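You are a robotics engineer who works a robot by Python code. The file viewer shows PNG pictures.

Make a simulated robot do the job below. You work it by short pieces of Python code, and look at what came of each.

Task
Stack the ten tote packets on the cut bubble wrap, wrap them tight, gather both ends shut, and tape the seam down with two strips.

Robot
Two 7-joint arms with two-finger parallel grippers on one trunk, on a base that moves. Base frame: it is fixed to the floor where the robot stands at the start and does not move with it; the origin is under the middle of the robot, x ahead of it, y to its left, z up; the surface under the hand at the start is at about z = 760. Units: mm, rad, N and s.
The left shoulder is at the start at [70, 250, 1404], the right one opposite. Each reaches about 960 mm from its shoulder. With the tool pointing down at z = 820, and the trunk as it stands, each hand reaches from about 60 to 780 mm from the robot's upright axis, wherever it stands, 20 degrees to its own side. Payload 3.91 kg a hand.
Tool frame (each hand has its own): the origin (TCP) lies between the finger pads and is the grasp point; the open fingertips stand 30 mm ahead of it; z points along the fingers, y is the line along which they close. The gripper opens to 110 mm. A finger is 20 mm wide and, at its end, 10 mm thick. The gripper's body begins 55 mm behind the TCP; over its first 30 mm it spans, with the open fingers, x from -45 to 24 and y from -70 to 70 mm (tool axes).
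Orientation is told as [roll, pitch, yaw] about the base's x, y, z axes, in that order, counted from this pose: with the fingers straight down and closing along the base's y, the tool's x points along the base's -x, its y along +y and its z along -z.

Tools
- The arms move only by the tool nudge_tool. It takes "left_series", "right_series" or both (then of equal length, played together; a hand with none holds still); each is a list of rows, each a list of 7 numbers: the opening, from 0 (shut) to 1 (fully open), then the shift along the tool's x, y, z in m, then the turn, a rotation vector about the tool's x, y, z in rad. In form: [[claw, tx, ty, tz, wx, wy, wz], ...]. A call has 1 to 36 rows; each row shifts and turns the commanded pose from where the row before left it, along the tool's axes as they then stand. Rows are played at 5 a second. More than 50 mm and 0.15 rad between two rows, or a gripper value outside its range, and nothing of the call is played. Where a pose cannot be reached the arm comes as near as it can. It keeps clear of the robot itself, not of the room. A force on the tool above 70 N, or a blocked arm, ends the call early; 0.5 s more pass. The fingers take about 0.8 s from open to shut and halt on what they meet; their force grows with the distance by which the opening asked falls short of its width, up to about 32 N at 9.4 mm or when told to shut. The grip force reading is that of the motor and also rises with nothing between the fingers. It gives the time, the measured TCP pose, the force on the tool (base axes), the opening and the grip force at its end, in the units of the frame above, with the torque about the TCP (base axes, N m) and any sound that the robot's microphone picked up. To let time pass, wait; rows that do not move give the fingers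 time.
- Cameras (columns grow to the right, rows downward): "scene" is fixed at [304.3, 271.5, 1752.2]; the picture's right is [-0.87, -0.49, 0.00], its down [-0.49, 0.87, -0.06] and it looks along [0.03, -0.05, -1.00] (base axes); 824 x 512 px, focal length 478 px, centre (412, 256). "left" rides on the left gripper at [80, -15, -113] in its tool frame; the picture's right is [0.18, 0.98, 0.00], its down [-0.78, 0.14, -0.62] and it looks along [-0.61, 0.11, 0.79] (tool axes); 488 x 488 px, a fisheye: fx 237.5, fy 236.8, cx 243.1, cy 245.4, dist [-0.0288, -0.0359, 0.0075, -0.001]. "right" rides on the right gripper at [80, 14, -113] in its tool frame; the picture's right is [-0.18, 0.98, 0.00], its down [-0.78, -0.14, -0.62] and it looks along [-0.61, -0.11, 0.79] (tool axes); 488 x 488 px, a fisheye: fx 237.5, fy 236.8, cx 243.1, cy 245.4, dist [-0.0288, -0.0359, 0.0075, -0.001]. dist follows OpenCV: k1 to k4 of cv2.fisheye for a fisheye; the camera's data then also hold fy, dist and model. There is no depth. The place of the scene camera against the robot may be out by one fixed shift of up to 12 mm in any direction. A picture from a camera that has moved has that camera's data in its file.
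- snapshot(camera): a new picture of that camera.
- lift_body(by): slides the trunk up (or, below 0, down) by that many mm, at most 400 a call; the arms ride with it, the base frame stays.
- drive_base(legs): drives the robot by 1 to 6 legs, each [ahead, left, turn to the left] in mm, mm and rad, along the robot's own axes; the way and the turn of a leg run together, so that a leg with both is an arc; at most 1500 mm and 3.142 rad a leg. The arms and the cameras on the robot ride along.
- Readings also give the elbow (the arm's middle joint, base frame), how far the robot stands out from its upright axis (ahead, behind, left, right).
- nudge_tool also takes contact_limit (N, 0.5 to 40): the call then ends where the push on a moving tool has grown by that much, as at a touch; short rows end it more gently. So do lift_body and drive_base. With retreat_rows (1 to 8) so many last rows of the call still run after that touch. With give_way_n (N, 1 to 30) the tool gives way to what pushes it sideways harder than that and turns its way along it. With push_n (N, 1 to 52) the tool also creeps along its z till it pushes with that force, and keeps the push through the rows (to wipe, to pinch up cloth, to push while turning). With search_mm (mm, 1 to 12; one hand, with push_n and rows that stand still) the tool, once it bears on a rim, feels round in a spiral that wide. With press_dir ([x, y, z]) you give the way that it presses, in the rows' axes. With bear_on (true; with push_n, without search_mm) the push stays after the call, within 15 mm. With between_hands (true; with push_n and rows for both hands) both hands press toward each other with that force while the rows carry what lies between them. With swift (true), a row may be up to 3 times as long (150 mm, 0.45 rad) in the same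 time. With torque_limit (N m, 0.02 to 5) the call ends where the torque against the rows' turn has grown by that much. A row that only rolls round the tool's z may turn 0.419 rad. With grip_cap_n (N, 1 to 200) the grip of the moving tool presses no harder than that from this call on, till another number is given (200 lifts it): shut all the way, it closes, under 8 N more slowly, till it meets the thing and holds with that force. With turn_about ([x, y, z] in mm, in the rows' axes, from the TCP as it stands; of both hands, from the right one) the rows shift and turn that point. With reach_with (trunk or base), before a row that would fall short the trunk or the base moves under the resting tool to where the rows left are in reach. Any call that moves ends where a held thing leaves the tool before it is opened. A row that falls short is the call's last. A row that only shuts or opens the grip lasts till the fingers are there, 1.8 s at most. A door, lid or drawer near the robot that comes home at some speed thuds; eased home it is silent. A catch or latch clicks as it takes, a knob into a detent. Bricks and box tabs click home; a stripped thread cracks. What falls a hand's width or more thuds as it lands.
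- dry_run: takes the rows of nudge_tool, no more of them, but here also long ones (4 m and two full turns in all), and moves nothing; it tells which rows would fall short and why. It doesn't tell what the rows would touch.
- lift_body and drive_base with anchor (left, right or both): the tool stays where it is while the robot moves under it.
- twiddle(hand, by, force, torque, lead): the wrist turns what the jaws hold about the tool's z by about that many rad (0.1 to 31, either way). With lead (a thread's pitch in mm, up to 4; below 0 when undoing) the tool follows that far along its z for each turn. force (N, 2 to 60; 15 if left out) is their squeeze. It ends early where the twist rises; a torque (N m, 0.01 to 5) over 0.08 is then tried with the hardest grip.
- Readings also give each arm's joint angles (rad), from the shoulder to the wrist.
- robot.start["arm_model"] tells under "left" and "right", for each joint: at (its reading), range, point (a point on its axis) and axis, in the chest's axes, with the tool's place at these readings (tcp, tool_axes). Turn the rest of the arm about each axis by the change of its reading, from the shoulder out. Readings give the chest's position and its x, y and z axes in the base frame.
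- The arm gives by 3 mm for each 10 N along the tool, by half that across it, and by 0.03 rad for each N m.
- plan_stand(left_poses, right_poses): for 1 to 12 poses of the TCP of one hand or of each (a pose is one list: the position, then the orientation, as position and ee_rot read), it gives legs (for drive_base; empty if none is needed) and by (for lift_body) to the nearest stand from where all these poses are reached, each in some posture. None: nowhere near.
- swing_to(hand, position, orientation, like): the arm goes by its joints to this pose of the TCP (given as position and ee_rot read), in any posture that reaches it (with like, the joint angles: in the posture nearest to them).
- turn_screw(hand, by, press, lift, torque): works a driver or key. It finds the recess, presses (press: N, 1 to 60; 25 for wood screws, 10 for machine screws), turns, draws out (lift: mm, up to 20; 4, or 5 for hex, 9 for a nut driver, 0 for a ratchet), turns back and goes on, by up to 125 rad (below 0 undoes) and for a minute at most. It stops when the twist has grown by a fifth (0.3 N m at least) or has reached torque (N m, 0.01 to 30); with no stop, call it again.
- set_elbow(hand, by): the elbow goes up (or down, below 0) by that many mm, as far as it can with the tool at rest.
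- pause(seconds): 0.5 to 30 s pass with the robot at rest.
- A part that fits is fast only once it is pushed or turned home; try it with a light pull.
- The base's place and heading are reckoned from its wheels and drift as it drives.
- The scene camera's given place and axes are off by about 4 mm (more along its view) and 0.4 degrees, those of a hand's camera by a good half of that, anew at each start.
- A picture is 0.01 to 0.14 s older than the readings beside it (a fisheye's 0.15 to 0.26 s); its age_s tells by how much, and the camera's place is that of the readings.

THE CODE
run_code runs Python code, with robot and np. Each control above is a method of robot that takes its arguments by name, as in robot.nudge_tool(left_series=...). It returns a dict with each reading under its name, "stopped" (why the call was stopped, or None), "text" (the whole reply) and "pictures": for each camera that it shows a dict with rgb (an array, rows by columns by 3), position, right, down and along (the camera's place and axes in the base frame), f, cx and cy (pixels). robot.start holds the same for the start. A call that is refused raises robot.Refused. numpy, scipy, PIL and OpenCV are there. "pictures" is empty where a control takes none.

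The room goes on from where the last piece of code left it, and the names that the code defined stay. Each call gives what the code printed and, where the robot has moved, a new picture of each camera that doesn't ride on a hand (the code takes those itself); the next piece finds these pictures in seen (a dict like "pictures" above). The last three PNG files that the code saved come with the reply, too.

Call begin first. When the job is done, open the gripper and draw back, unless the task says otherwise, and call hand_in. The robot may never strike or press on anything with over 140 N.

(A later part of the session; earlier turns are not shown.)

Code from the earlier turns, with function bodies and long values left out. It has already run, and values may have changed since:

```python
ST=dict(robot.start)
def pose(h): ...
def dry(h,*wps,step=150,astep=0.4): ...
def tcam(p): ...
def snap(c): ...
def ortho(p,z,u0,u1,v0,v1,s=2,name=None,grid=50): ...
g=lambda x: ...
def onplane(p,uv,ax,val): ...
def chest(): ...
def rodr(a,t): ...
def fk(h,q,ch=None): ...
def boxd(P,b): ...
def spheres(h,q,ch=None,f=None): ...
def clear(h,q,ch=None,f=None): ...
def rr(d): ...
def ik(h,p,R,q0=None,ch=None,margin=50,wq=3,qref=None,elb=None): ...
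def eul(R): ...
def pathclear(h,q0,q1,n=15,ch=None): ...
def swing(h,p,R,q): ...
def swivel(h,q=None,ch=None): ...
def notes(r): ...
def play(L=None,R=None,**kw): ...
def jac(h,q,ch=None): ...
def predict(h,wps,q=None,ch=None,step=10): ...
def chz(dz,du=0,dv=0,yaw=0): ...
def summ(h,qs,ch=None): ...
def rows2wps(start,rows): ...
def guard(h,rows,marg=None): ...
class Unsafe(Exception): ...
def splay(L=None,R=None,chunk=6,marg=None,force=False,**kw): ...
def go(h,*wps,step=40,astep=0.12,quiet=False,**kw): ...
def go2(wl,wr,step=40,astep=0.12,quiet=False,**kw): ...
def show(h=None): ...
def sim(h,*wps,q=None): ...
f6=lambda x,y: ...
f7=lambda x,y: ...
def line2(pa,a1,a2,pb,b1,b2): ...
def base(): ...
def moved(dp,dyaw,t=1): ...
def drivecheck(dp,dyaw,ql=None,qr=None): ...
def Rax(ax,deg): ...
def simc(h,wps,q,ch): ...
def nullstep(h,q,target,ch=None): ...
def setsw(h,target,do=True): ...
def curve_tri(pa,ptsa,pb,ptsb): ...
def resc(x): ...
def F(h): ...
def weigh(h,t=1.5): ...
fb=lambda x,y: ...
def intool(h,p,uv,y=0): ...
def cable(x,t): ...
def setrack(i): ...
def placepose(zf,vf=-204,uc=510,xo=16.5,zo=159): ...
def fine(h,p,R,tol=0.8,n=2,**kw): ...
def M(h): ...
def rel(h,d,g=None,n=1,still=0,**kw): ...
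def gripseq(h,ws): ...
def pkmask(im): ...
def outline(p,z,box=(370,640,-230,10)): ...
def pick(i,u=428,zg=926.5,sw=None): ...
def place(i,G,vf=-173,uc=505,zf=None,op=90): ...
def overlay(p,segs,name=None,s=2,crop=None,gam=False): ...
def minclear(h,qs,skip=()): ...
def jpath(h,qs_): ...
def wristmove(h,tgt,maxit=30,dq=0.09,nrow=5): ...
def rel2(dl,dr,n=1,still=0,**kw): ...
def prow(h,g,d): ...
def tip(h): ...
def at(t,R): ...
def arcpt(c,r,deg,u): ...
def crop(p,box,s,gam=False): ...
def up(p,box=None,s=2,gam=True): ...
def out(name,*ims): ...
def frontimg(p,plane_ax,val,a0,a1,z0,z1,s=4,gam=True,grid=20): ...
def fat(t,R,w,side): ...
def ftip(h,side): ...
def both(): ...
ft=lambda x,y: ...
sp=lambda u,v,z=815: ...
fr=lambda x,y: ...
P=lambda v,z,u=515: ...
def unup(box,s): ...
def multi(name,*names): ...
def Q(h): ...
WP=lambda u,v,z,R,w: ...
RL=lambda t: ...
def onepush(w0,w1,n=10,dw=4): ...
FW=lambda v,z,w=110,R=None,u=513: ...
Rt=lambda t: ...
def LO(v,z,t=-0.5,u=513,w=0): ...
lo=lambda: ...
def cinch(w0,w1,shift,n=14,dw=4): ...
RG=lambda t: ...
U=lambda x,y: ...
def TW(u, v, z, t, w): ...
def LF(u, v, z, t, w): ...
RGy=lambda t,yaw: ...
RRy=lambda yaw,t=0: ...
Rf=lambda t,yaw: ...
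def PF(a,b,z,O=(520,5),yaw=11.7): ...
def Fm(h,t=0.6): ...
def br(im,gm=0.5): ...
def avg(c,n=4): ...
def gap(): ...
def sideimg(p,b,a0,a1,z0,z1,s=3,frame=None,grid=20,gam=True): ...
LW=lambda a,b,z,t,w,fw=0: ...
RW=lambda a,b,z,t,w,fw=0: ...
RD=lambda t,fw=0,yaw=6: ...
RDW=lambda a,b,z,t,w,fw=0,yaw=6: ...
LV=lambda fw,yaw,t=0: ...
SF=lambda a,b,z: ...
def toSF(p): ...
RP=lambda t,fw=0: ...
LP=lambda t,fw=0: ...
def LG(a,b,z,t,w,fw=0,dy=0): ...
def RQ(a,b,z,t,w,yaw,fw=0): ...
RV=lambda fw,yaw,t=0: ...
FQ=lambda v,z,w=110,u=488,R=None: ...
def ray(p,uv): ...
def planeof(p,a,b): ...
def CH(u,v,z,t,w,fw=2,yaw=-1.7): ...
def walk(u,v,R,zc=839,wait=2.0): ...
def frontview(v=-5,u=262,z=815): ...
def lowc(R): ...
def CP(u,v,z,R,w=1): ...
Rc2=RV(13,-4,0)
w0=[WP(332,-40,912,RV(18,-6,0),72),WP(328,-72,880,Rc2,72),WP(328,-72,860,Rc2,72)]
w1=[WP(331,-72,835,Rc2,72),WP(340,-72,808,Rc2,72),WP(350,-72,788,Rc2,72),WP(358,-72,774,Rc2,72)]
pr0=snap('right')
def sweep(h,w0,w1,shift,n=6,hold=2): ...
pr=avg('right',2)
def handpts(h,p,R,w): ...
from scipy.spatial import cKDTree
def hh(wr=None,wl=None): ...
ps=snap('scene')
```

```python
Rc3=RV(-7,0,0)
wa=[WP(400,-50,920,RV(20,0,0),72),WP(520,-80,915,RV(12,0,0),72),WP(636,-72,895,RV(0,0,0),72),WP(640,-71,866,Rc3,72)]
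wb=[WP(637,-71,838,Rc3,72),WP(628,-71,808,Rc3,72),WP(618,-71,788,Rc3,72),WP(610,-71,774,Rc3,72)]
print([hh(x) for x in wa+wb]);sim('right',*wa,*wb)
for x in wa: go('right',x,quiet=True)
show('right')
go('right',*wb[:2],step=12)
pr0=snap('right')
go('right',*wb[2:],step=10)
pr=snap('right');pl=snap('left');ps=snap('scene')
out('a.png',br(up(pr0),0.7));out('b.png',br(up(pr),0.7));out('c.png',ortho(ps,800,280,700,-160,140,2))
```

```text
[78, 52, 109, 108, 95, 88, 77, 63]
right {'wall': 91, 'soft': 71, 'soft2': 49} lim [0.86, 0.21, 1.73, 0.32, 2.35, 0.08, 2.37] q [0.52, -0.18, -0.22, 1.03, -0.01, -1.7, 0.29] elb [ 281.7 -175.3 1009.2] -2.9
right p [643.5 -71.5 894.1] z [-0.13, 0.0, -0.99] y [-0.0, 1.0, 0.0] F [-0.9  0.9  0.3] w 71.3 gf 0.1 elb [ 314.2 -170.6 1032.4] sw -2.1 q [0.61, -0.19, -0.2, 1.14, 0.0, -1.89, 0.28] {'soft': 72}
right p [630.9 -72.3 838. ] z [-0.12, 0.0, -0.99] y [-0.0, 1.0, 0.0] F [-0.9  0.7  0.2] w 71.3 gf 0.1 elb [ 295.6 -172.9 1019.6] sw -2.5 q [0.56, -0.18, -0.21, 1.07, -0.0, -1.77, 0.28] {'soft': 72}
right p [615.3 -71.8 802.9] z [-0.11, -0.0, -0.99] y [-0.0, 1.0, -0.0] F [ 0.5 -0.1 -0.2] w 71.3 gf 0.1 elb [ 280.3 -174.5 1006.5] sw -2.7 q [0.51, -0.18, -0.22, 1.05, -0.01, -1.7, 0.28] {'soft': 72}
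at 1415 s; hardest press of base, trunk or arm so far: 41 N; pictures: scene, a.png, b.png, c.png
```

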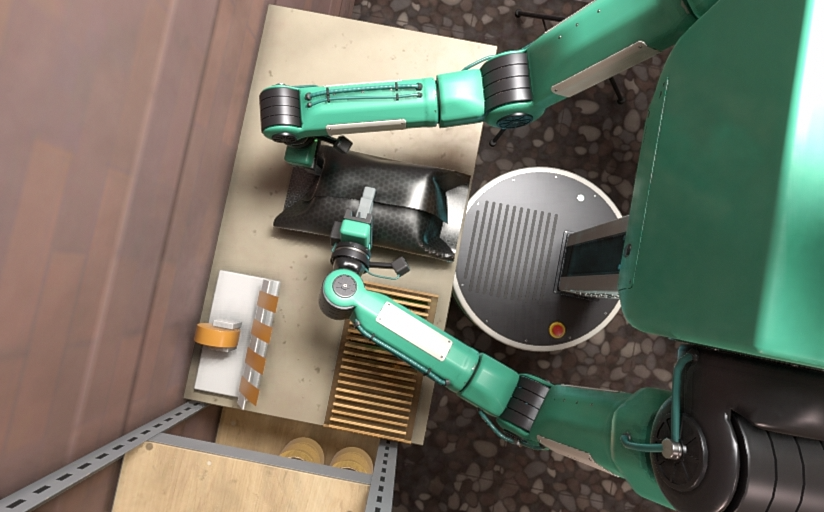

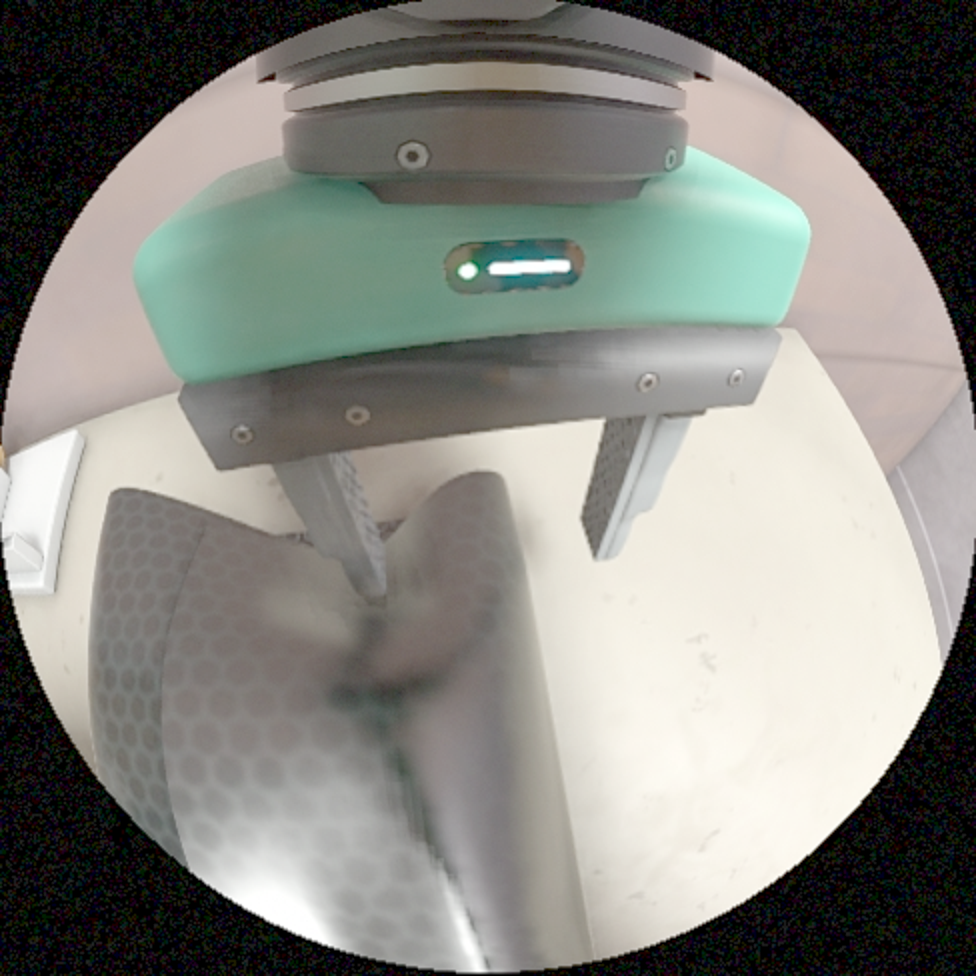

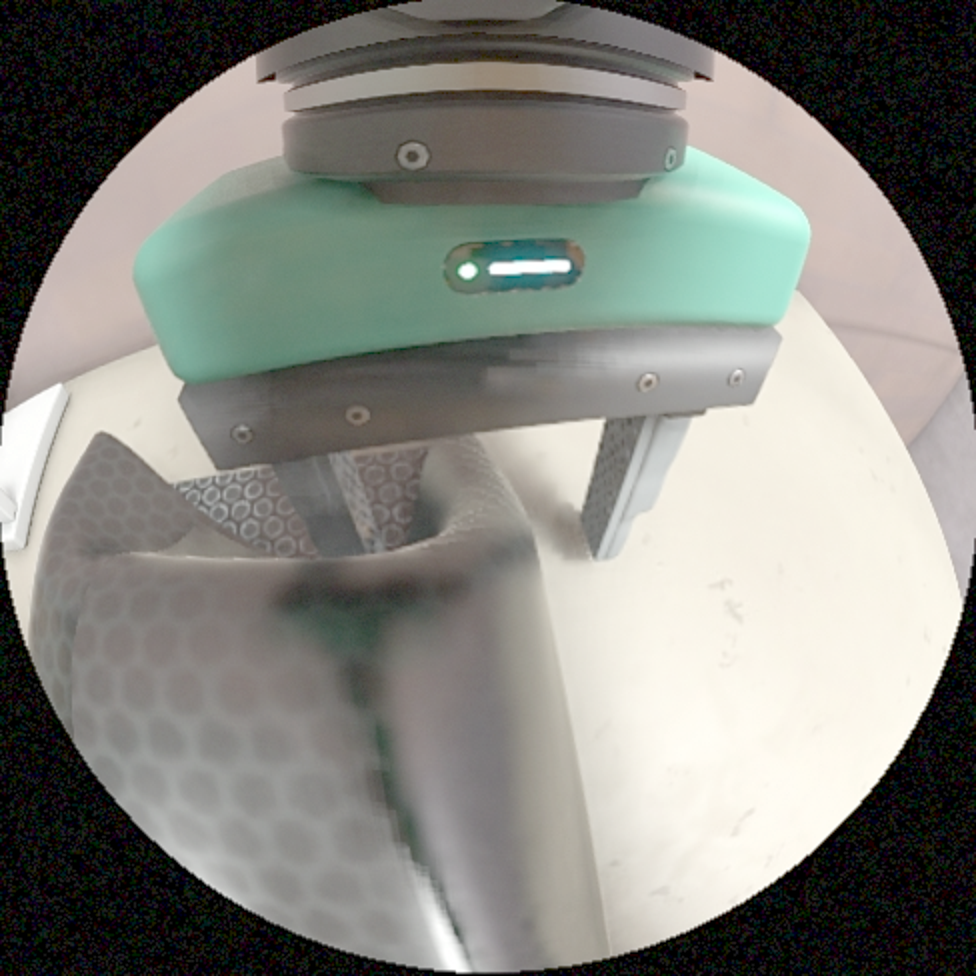

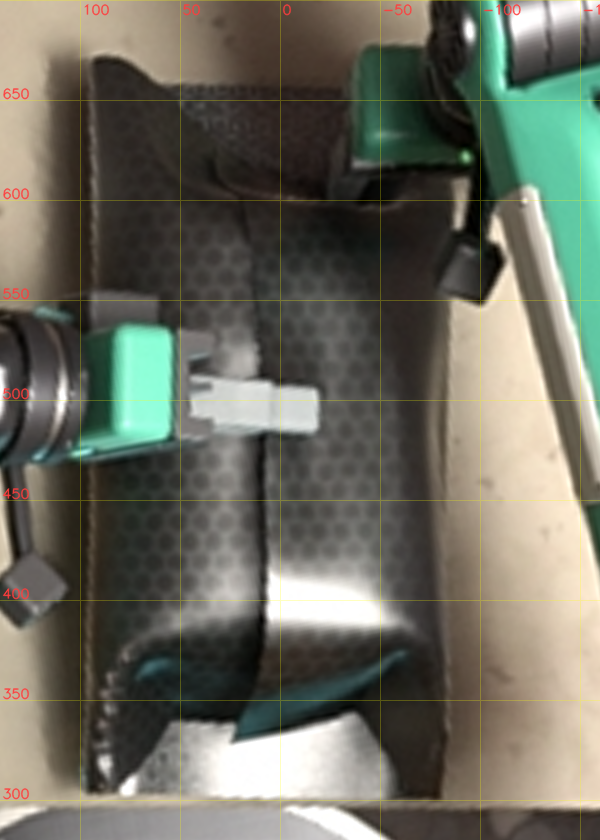

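```python
sweep('right',72,30,(0,16,0),n=4,hold=0)
gripseq('right',[0,0]);show('right')
pr=snap('right');out('a.png',br(up(pr),0.7))
gripseq('right',[30])
go('right',WP(620,-55,810,Rc3,36),WP(630,-50,860,Rc3,50),WP(640,-30,885,RV(0,0,0),100),step=25)
pr=avg('right',2);ps=snap('scene')
out('b.png',br(up(pr),0.7));out('c.png',ortho(ps,800,280,700,-160,140,2))
```

```text
right p [615.3 -56.2 802.8] z [-0.12, -0.01, -0.99] y [-0.0, 1.0, -0.01] F [-0.7 -0.7  1.6] w 6.3 gf 19.5 elb [ 279.7 -164.8 1011.2] sw -3.5 q [0.52, -0.2, -0.23, 1.03, -0.02, -1.69, 0.3] {'soft': 72}
right p [640.4 -28.9 915.6] z [0.0, 0.0, -1.0] y [0.01, 1.0, 0.0] F [-1.1  1.   0.2] w 99.7 gf 0.0 elb [ 298.8 -155.9 1023.2] sw -1.3 q [0.57, -0.22, -0.29, 1.25, -0.02, -1.85, 0.36] {'soft': 72}
at 1425 s; hardest press of base, trunk or arm so far: 41 N; pictures: scene, a.png, b.png, c.png
```

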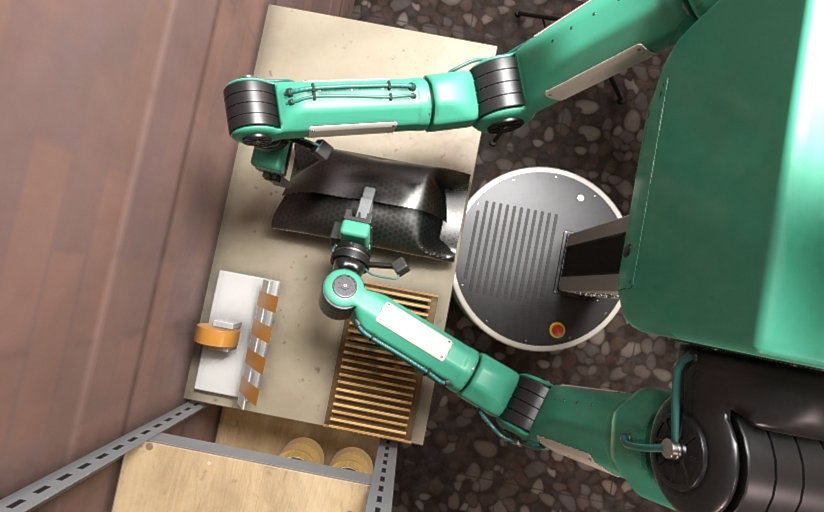

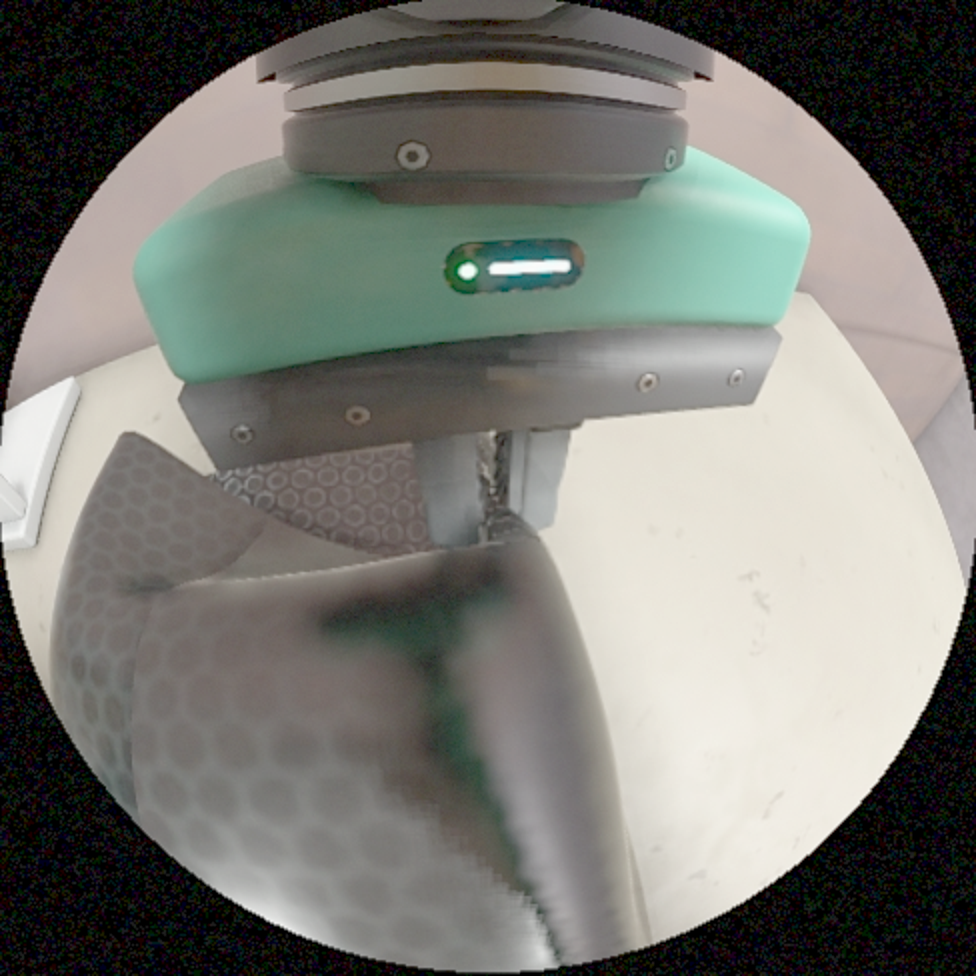

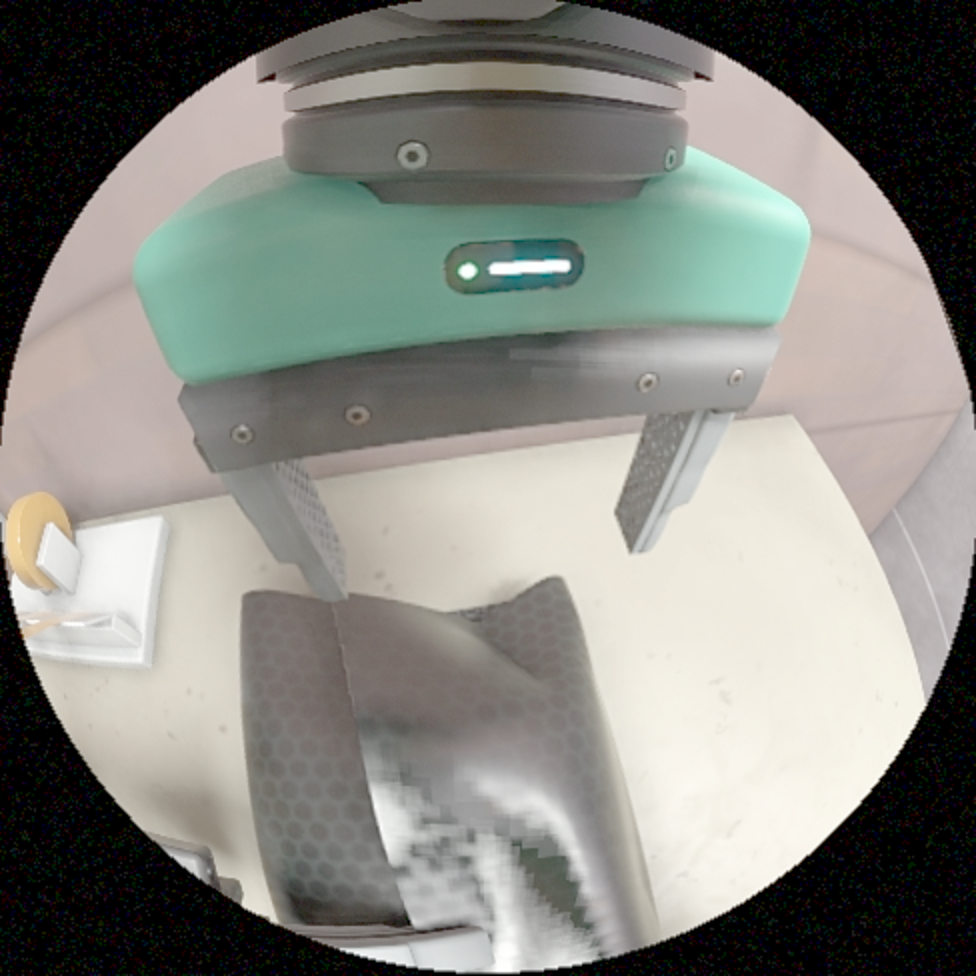

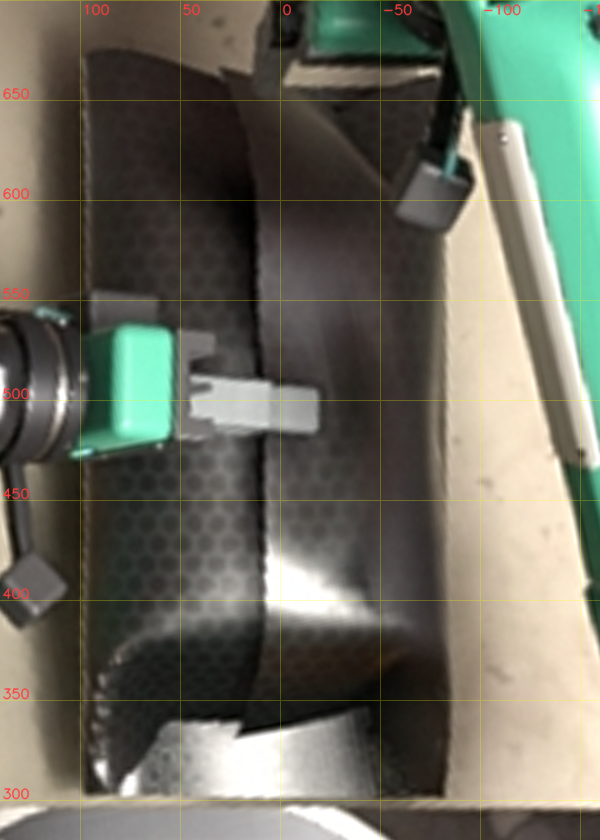

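```python
def IW(u,v,z,R,w,side=-1): return (fat(np.array([u,v,z],float),R,w,side),R,w)
for fw,yaw,t in((-8,0,18),(-8,20,18),(-12,10,25),(-8,25,25),(-12,25,15),(-5,35,20)):
    R_=RV(fw,yaw,t);ws=[IW(u,42,z,R_,72) for u,z in((640,866),(637,838),(626,805),(611,775))]+[IW(613,48,776,R_,5)]
    print(fw,yaw,t,[hh(x) for x in ws],end=' ');sim('right',*ws)
```

```text
-8 0 18 [69, 47, 23, 8, 19] right {'wall': 87, 'soft': 72, 'soft2': 92, 'tape': 111} lim [1.72, 0.04, 2.28, 0.83, 2.7, 0.16, 2.62] q [0.57, -0.3, -0.14, 0.89, 0.16, -1.54, 0.3] elb [ 291.7 -129.1 1028.5] -11.7
-8 20 18 [70, 56, 27, 18, 47] right {'wall': 81, 'soft': 72, 'soft2': 92, 'tape': 99} lim [1.72, 0.07, 2.28, 0.7, 2.63, 0.16, 2.64] q [0.67, -0.29, -0.22, 0.73, 0.23, -1.58, 0.01] elb [ 322.6 -134.  1050.9] -5.6
-12 10 25 [88, 70, 42, 25, 50] right {'wall': 64, 'table': 115, 'soft': 72, 'soft2': 92} lim [1.72, 0.06, 2.28, 0.68, 2.58, 0.16, 2.64] q [0.66, -0.29, -0.09, 0.71, 0.28, -1.57, 0.11] elb [ 322.2 -136.3 1049.6] -11.4
-8 25 25 [67, 64, 49, 42, 55] right {'wall': 68, 'table': 117, 'soft': 72, 'soft2': 92, 'tape': 112} lim [1.72, 0.08, 2.28, 0.61, 2.54, 0.16, 2.64] q [0.71, -0.28, -0.17, 0.64, 0.32, -1.58, -0.12] elb [ 335.8 -139.5 1060.6] -6.4
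-12 25 15 [64, 62, 33, 18, 47] right {'wall': 70, 'soft': 72, 'soft2': 92, 'tape': 88} lim [1.72, 0.05, 2.28, 0.52, 2.65, 0.16, 2.64] q [0.76, -0.31, -0.25, 0.56, 0.21, -1.58, -0.03] elb [ 347.2 -124.6 1078.6] -2.8
-5 35 20 [52, 50, 37, 22, 42] right {'wall': 82, 'soft': 72, 'soft2': 92, 'tape': 104} lim [1.72, 0.1, 2.27, 0.64, 2.56, 0.16, 2.64] q [0.7, -0.27, -0.27, 0.67, 0.3, -1.58, -0.23] elb [ 334.2 -138.7 1059.4] -1.5
at 1425 s; hardest press of base, trunk or arm so far: 41 N; pictures: none, as the robot has not moved
```

```python
Rc4=RV(-13,10,16)
go('left',WP(490,-1,851.5,RGy(70,-0.5),0),step=3,astep=0.04,quiet=True);print(tip('left'),F('left'))
wa=[IW(645,10,885,RV(-5,5,8),80),IW(642,34,866,Rc4,80)]
wb=[IW(639,34,838,Rc4,80),IW(630,34,806,Rc4,80),IW(621,34,786,Rc4,80),IW(614,34,772,Rc4,80)]
print([hh(x) for x in wa+wb]);sim('right',*wa,*wb)
for x in wa: go('right',x,quiet=True)
go('right',*wb[:2],step=12)
pr0=snap('right');out('a.png',br(up(pr0),0.7))
go('right',*wb[2:],step=10)
pr=snap('right');ps=snap('scene');print(ftip('right',1),ftip('right',-1),F('left'))
out('b.png',br(up(pr),0.7));out('c.png',ortho(ps,800,280,700,-160,140,2))
```

```text
[488.1  -2.3 851.5] [-0.2  0.4  0.5]
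[88, 88, 73, 46, 30, 23]
right {'wall': 66, 'soft': 72, 'soft2': 92, 'tape': 99} lim [1.72, 0.05, 2.28, 0.61, 2.67, 0.16, 2.64] q [0.71, -0.34, -0.17, 0.64, 0.18, -1.58, 0.21] elb [ 331.6 -115.2 1067.5] -9.0
right p [635.   65.1 844.9] z [-0.26, 0.23, -0.94] y [-0.11, 0.96, 0.27] F [0.  0.1 1.1] w 79.6 gf 0.0 elb [ 350.3 -138.3 1077.1] sw 6.3 q [0.77, -0.26, -0.4, 0.69, 0.44, -1.62, 0.3] {'wall': 76, 'soft': 72}
right p [617.8  65.7 809.5] z [-0.26, 0.23, -0.94] y [-0.11, 0.96, 0.27] F [-0.2 -1.1  1.4] w 79.6 gf 0.0 elb [ 334.5 -141.2 1063.5] sw 5.8 q [0.72, -0.26, -0.41, 0.68, 0.42, -1.57, 0.29] {'soft': 72}
[605.6 110.8 792.2] [614.2  34.6 770.7] [-0.2 -0.5  0.1]
at 1432 s; hardest press of base, trunk or arm so far: 41 N; pictures: scene, a.png, b.png, c.png
```

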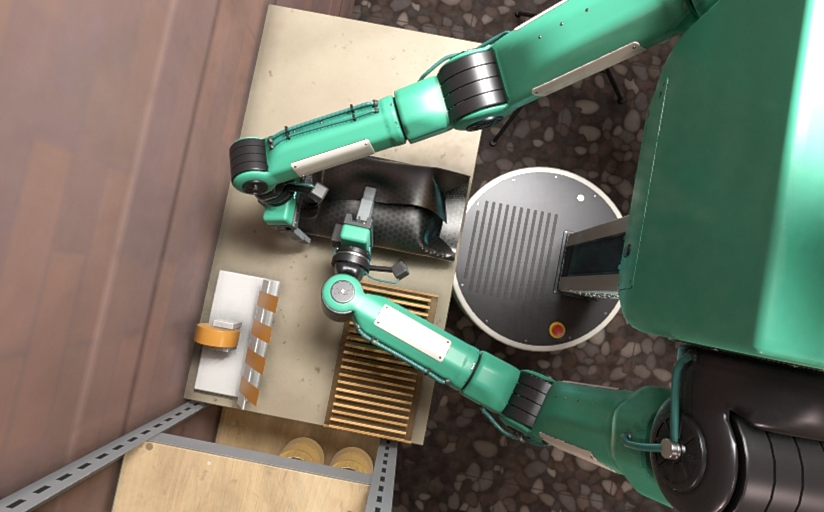

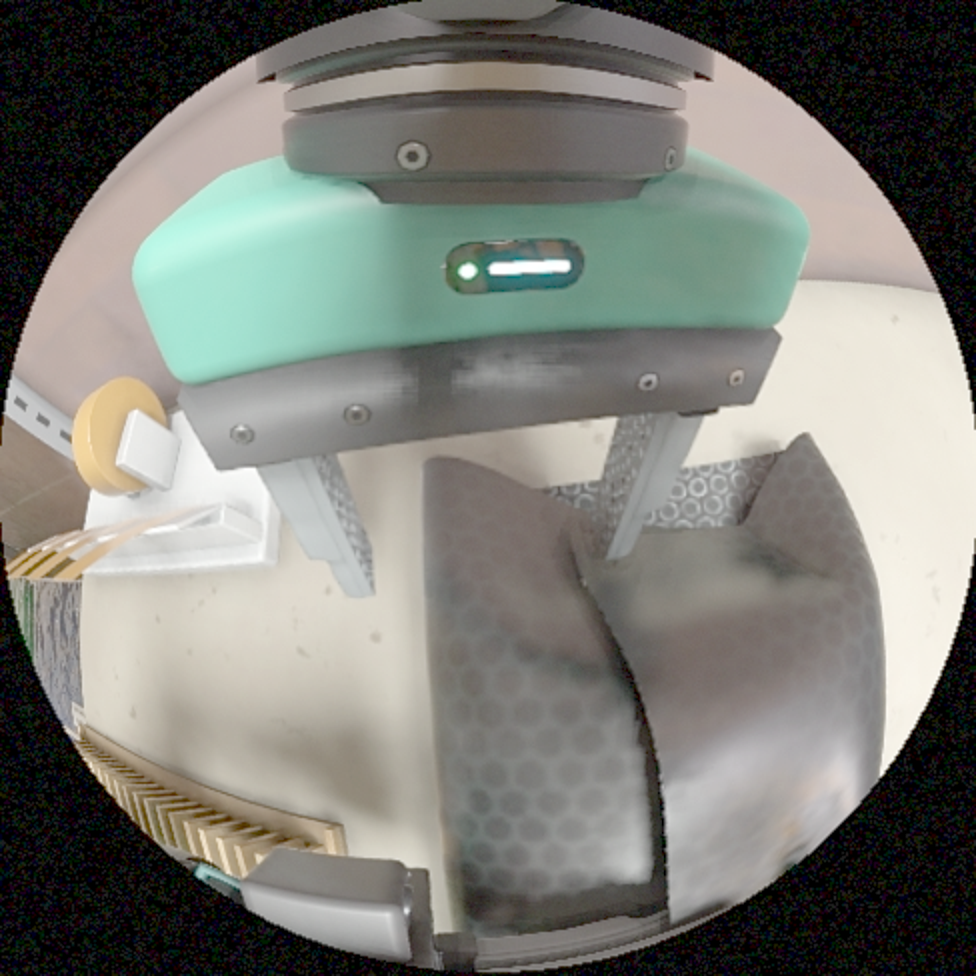

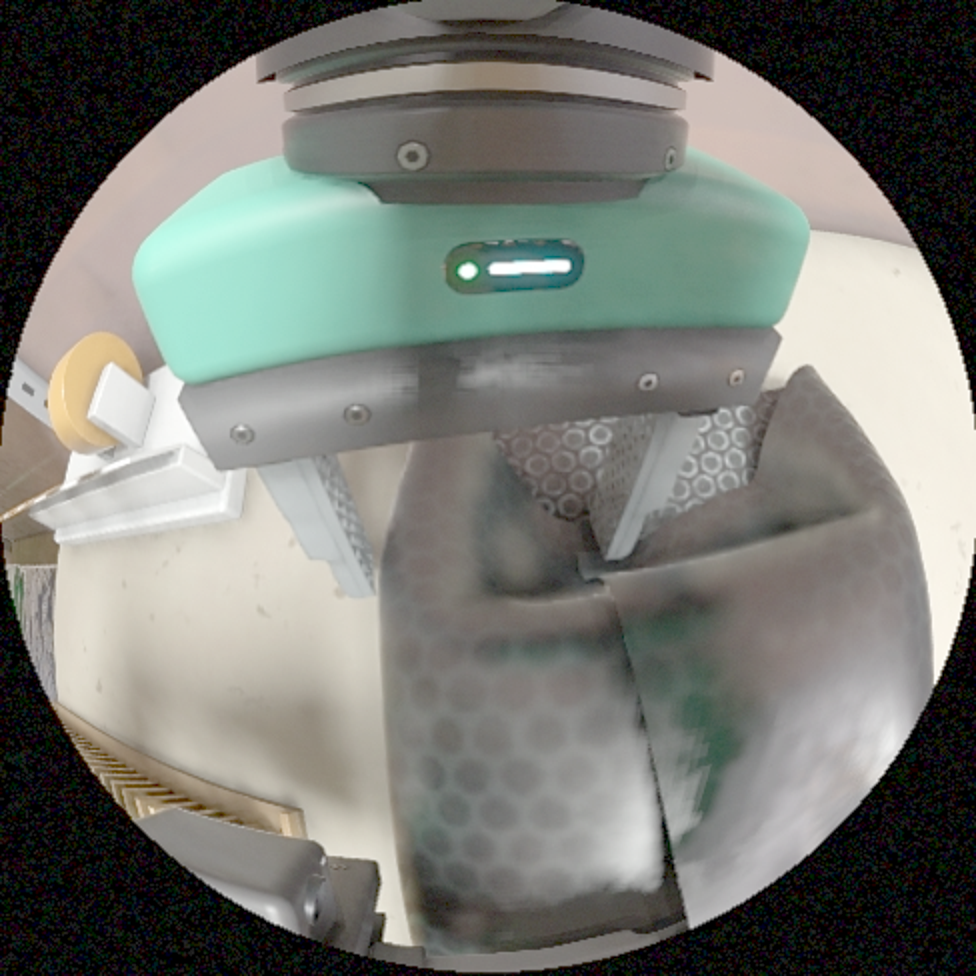

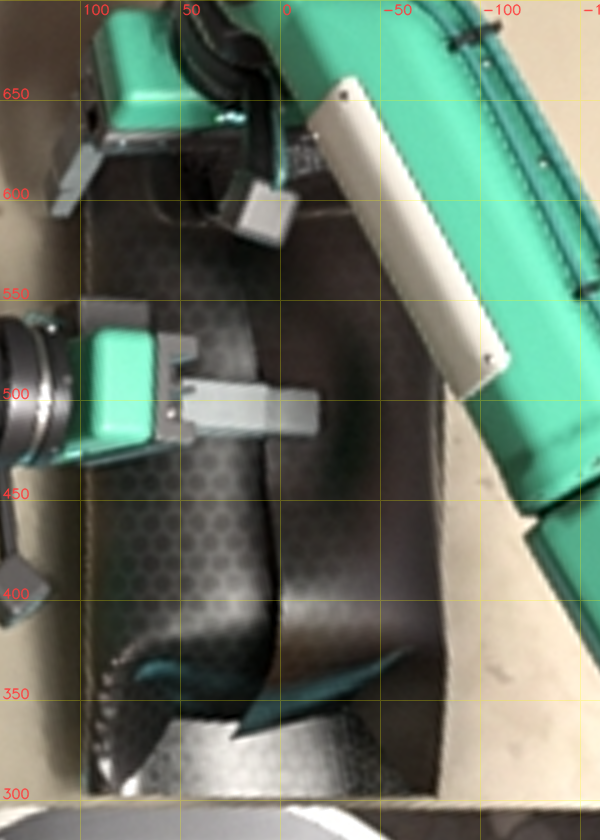

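```python
sweep('right',80,32,(2,-17,-7),n=5,hold=0)
gripseq('right',[0,0]);show('right')
pr=snap('right');out('a.png',br(up(pr),0.7))
gripseq('right',[30])
go('right',WP(624,50,810,Rc4,36),WP(640,40,860,Rc4,50),WP(670,10,880,RV(0,0,5),100),step=25)
pr=avg('right',2);ps=snap('scene')
out('b.png',br(up(pr),0.7));out('c.png',ortho(ps,800,280,700,-160,140,2))
```

```text
right p [619.1  48.7 803.1] z [-0.26, 0.23, -0.94] y [-0.1, 0.96, 0.27] F [-0.6  0.5 -0.2] w 7.1 gf 10.0 elb [ 331.3 -149.7 1054.9] sw 6.2 q [0.7, -0.23, -0.41, 0.7, 0.42, -1.57, 0.28] {'soft': 72}
right p [669.1   7.9 910.4] z [0.0, 0.08, -1.0] y [-0.0, 1.0, 0.08] F [-0.  -0.3 -0.1] w 100.4 gf 0.0 elb [ 335.1 -182.7 1051. ] sw 11.2 q [0.7, -0.16, -0.46, 1.06, 0.26, -1.71, 0.5] {'soft': 72}
at 1443 s; hardest press of base, trunk or arm so far: 41 N; pictures: scene, a.png, b.png, c.png
```

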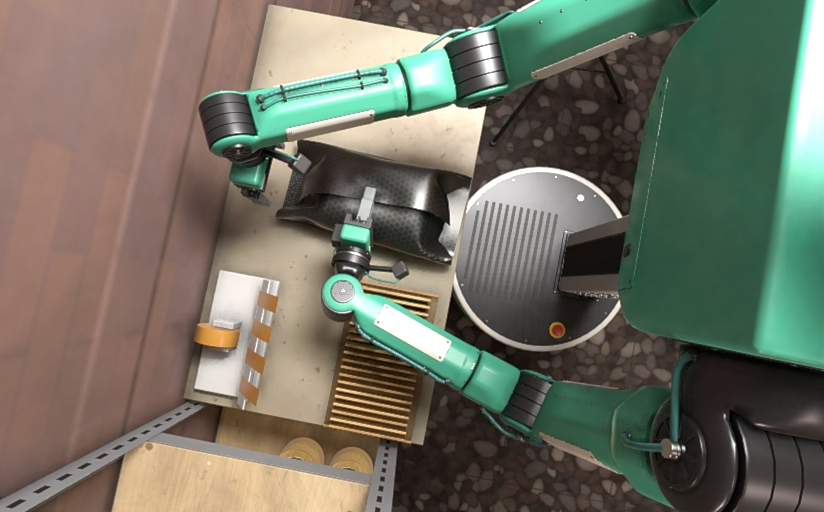

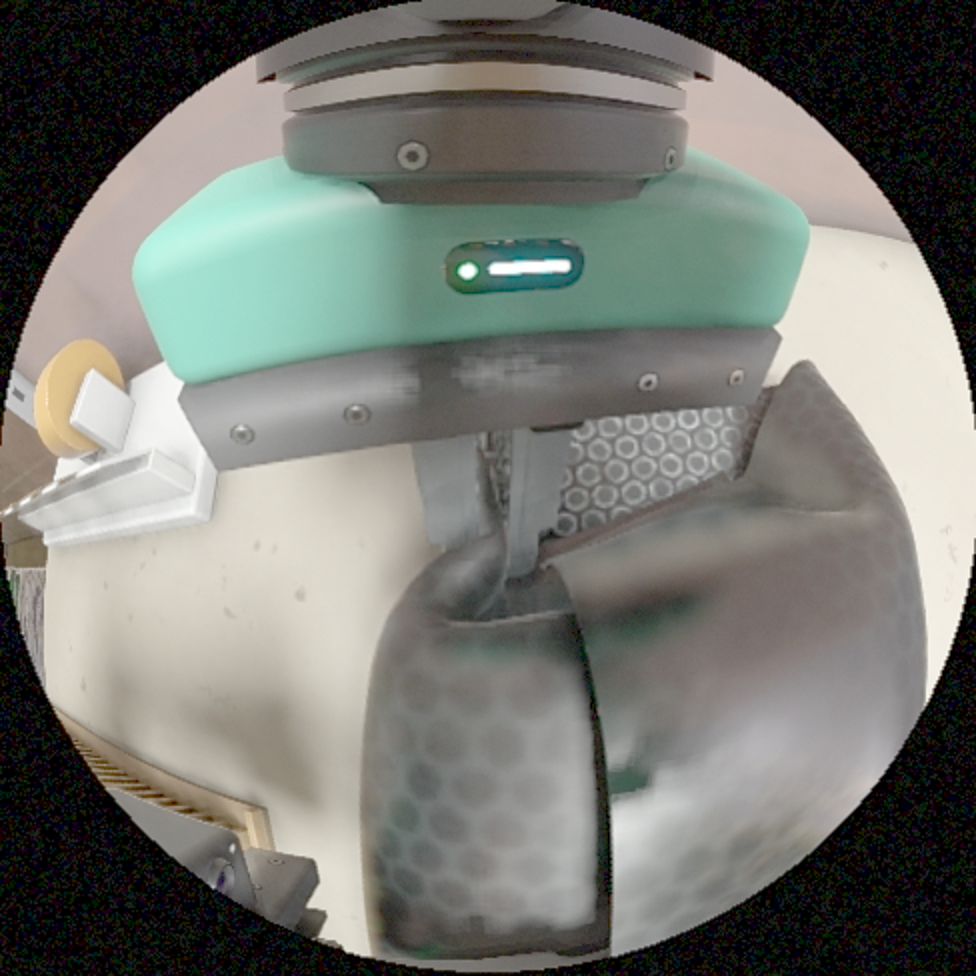

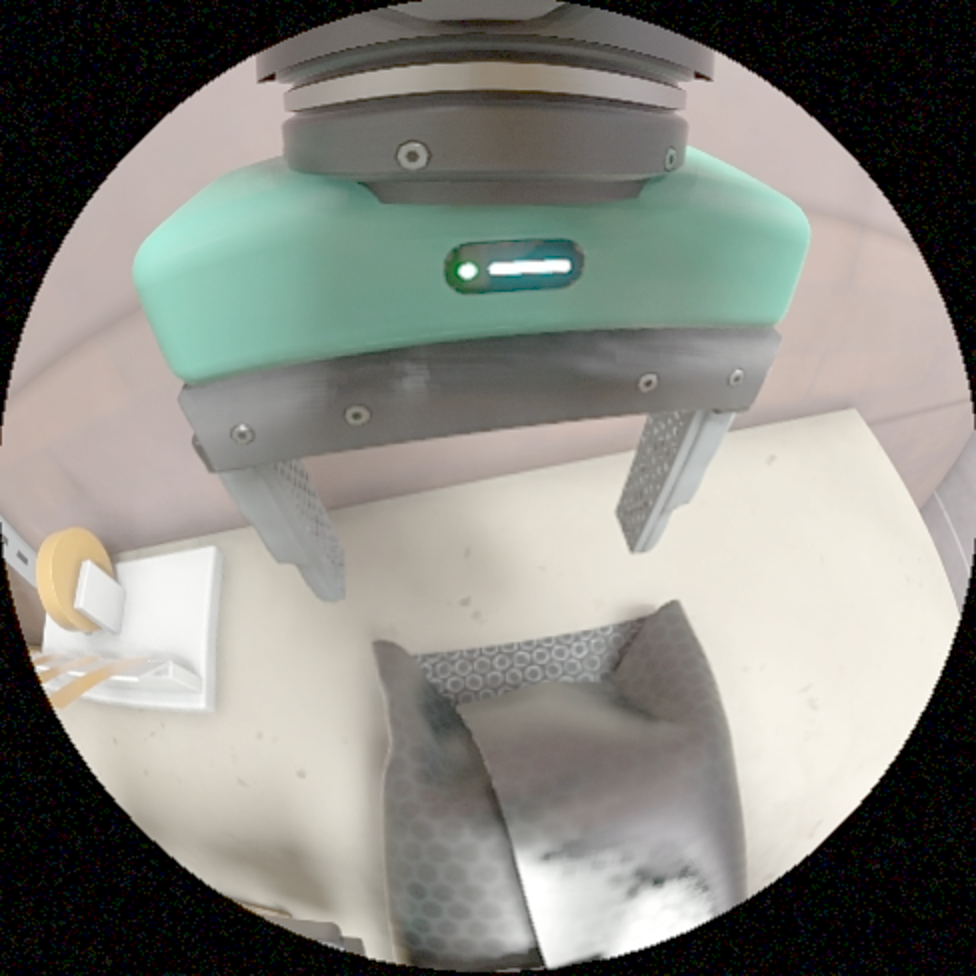

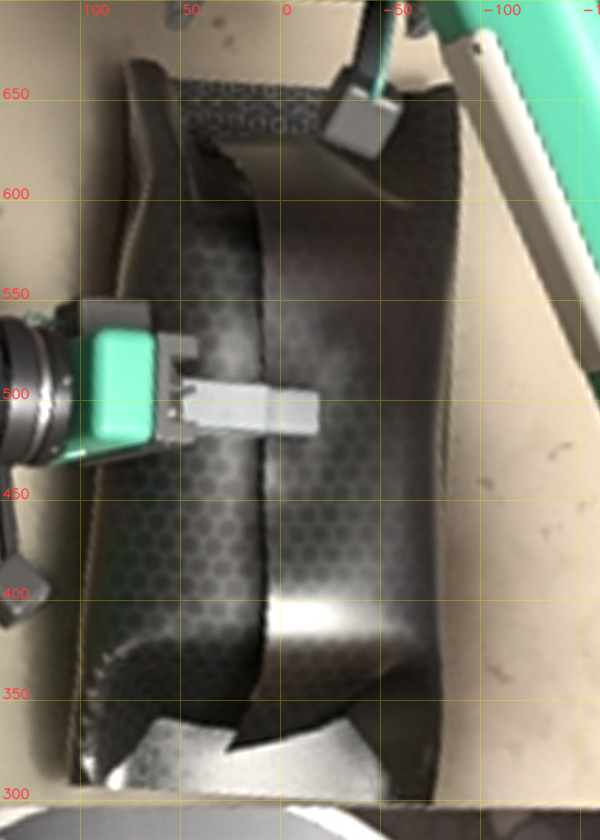

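```python
Rg1=RV(-8,-2.5,0)
wa=[IW(660,-6,880,Rg1,100,1),IW(642,-6,830,Rg1,100,1),IW(630,-6,795,Rg1,100,1),IW(623,-6,772,Rg1,100,1)]
print([hh(x) for x in wa]);sim('right',*wa)
go('right',*wa,step=15)
r=rel('right',(0,0,-12),n=8,contact_limit=4);print(ftip('right',1),ftip('right',-1),F('right'))
pr=snap('right');out('a.png',br(up(pr),0.7))
```

```text
[123, 90, 80, 65]
right {'wall': 70, 'soft': 72, 'soft2': 93} lim [1.76, 0.24, 2.1, 0.9, 2.58, 0.15, 2.5] q [0.61, -0.09, -0.46, 0.94, 0.25, -1.65, 0.47] elb [ 314.1 -206.6 1024.4] 12.6
right p [623.9 -56.2 801.1] z [-0.14, 0.01, -0.99] y [0.05, 1.0, 0.0] F [0.2 0.5 0.2] w 100.1 gf 0.1 elb [ 310.  -209.1 1021.2] sw 13.3 q [0.61, -0.08, -0.47, 0.96, 0.27, -1.66, 0.48] {'soft': 72}
NOTE: ["stopped in row 6 (right hand): the force on the tool changed by as much as was asked; the commanded pose now lies on the row's line, as far along as the tool got"]
[622.1  -4.3 768. ] [ 617.4 -104.3  767. ] [-0.1  0.3  3.2]
at 1449 s; hardest press of base, trunk or arm so far: 41 N; pictures: scene, a.png
```

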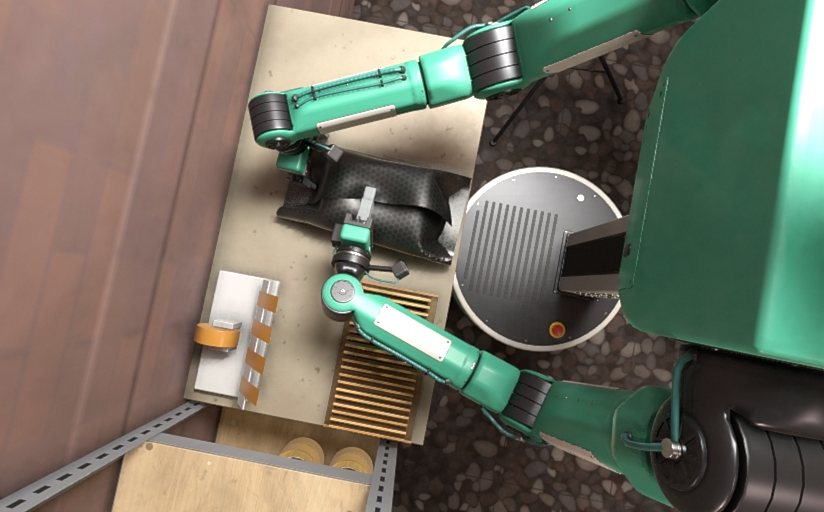

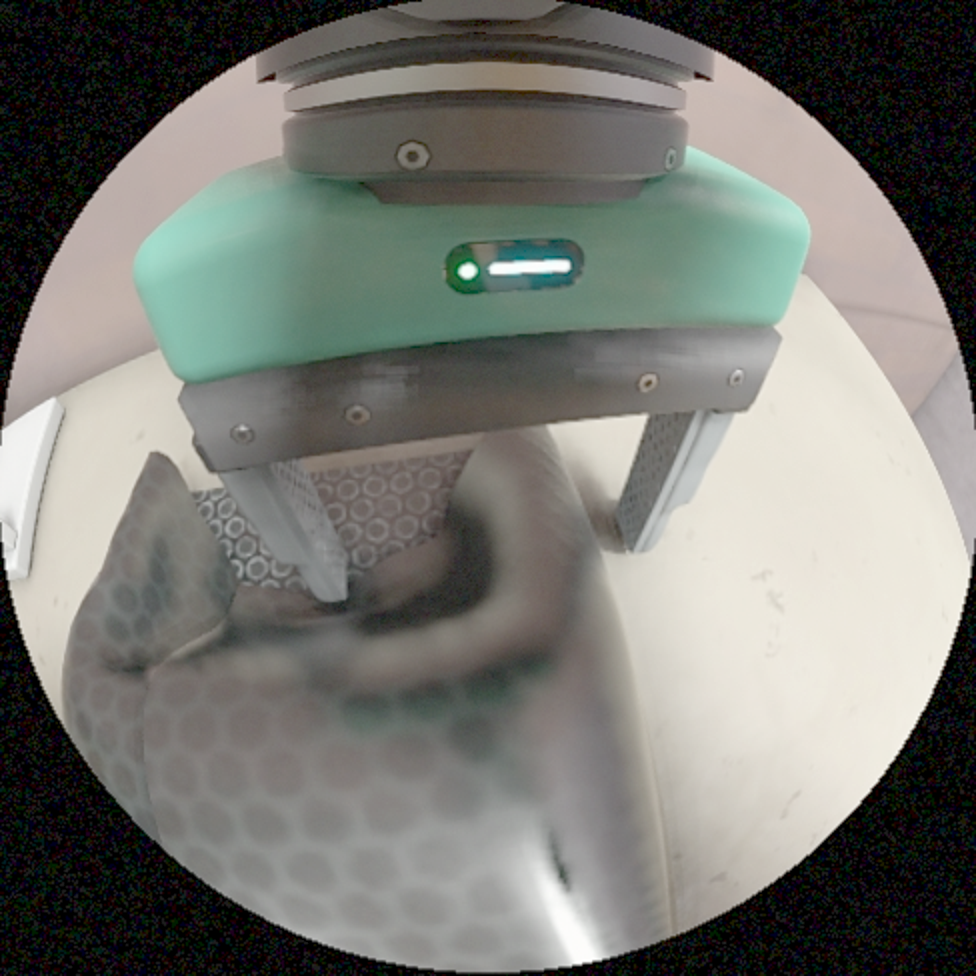

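```python
y_=pose('right')[1][:,1]
sweep('right',100,52,y_*24,n=8,hold=0);print(ftip('right',1),ftip('right',-1),F('right'),F('left'))
pr=snap('right');out('a.png',br(up(pr),0.7))
sweep('right',52,22,y_*15,n=5,hold=0);print(ftip('right',1),ftip('right',-1),F('right'),F('left'),ST['right_grip_force'])
pr=snap('right');ps=snap('scene');out('b.png',br(up(pr),0.7));out('c.png',ortho(ps,800,280,700,-160,140,2))
```

```text
[623.4  -4.8 767.7] [621.  -57.1 767.5] [ 0.7 -0.4  2.2] [ 0.8  0.5 -0.2]
[620.6  -4.9 768.3] [619.6 -26.9 768.1] [-0.3 -0.6  1.2] [ 0.3 -0.8  0.7] 0.7
at 1453 s; hardest press of base, trunk or arm so far: 41 N; pictures: scene, a.png, b.png, c.png
```

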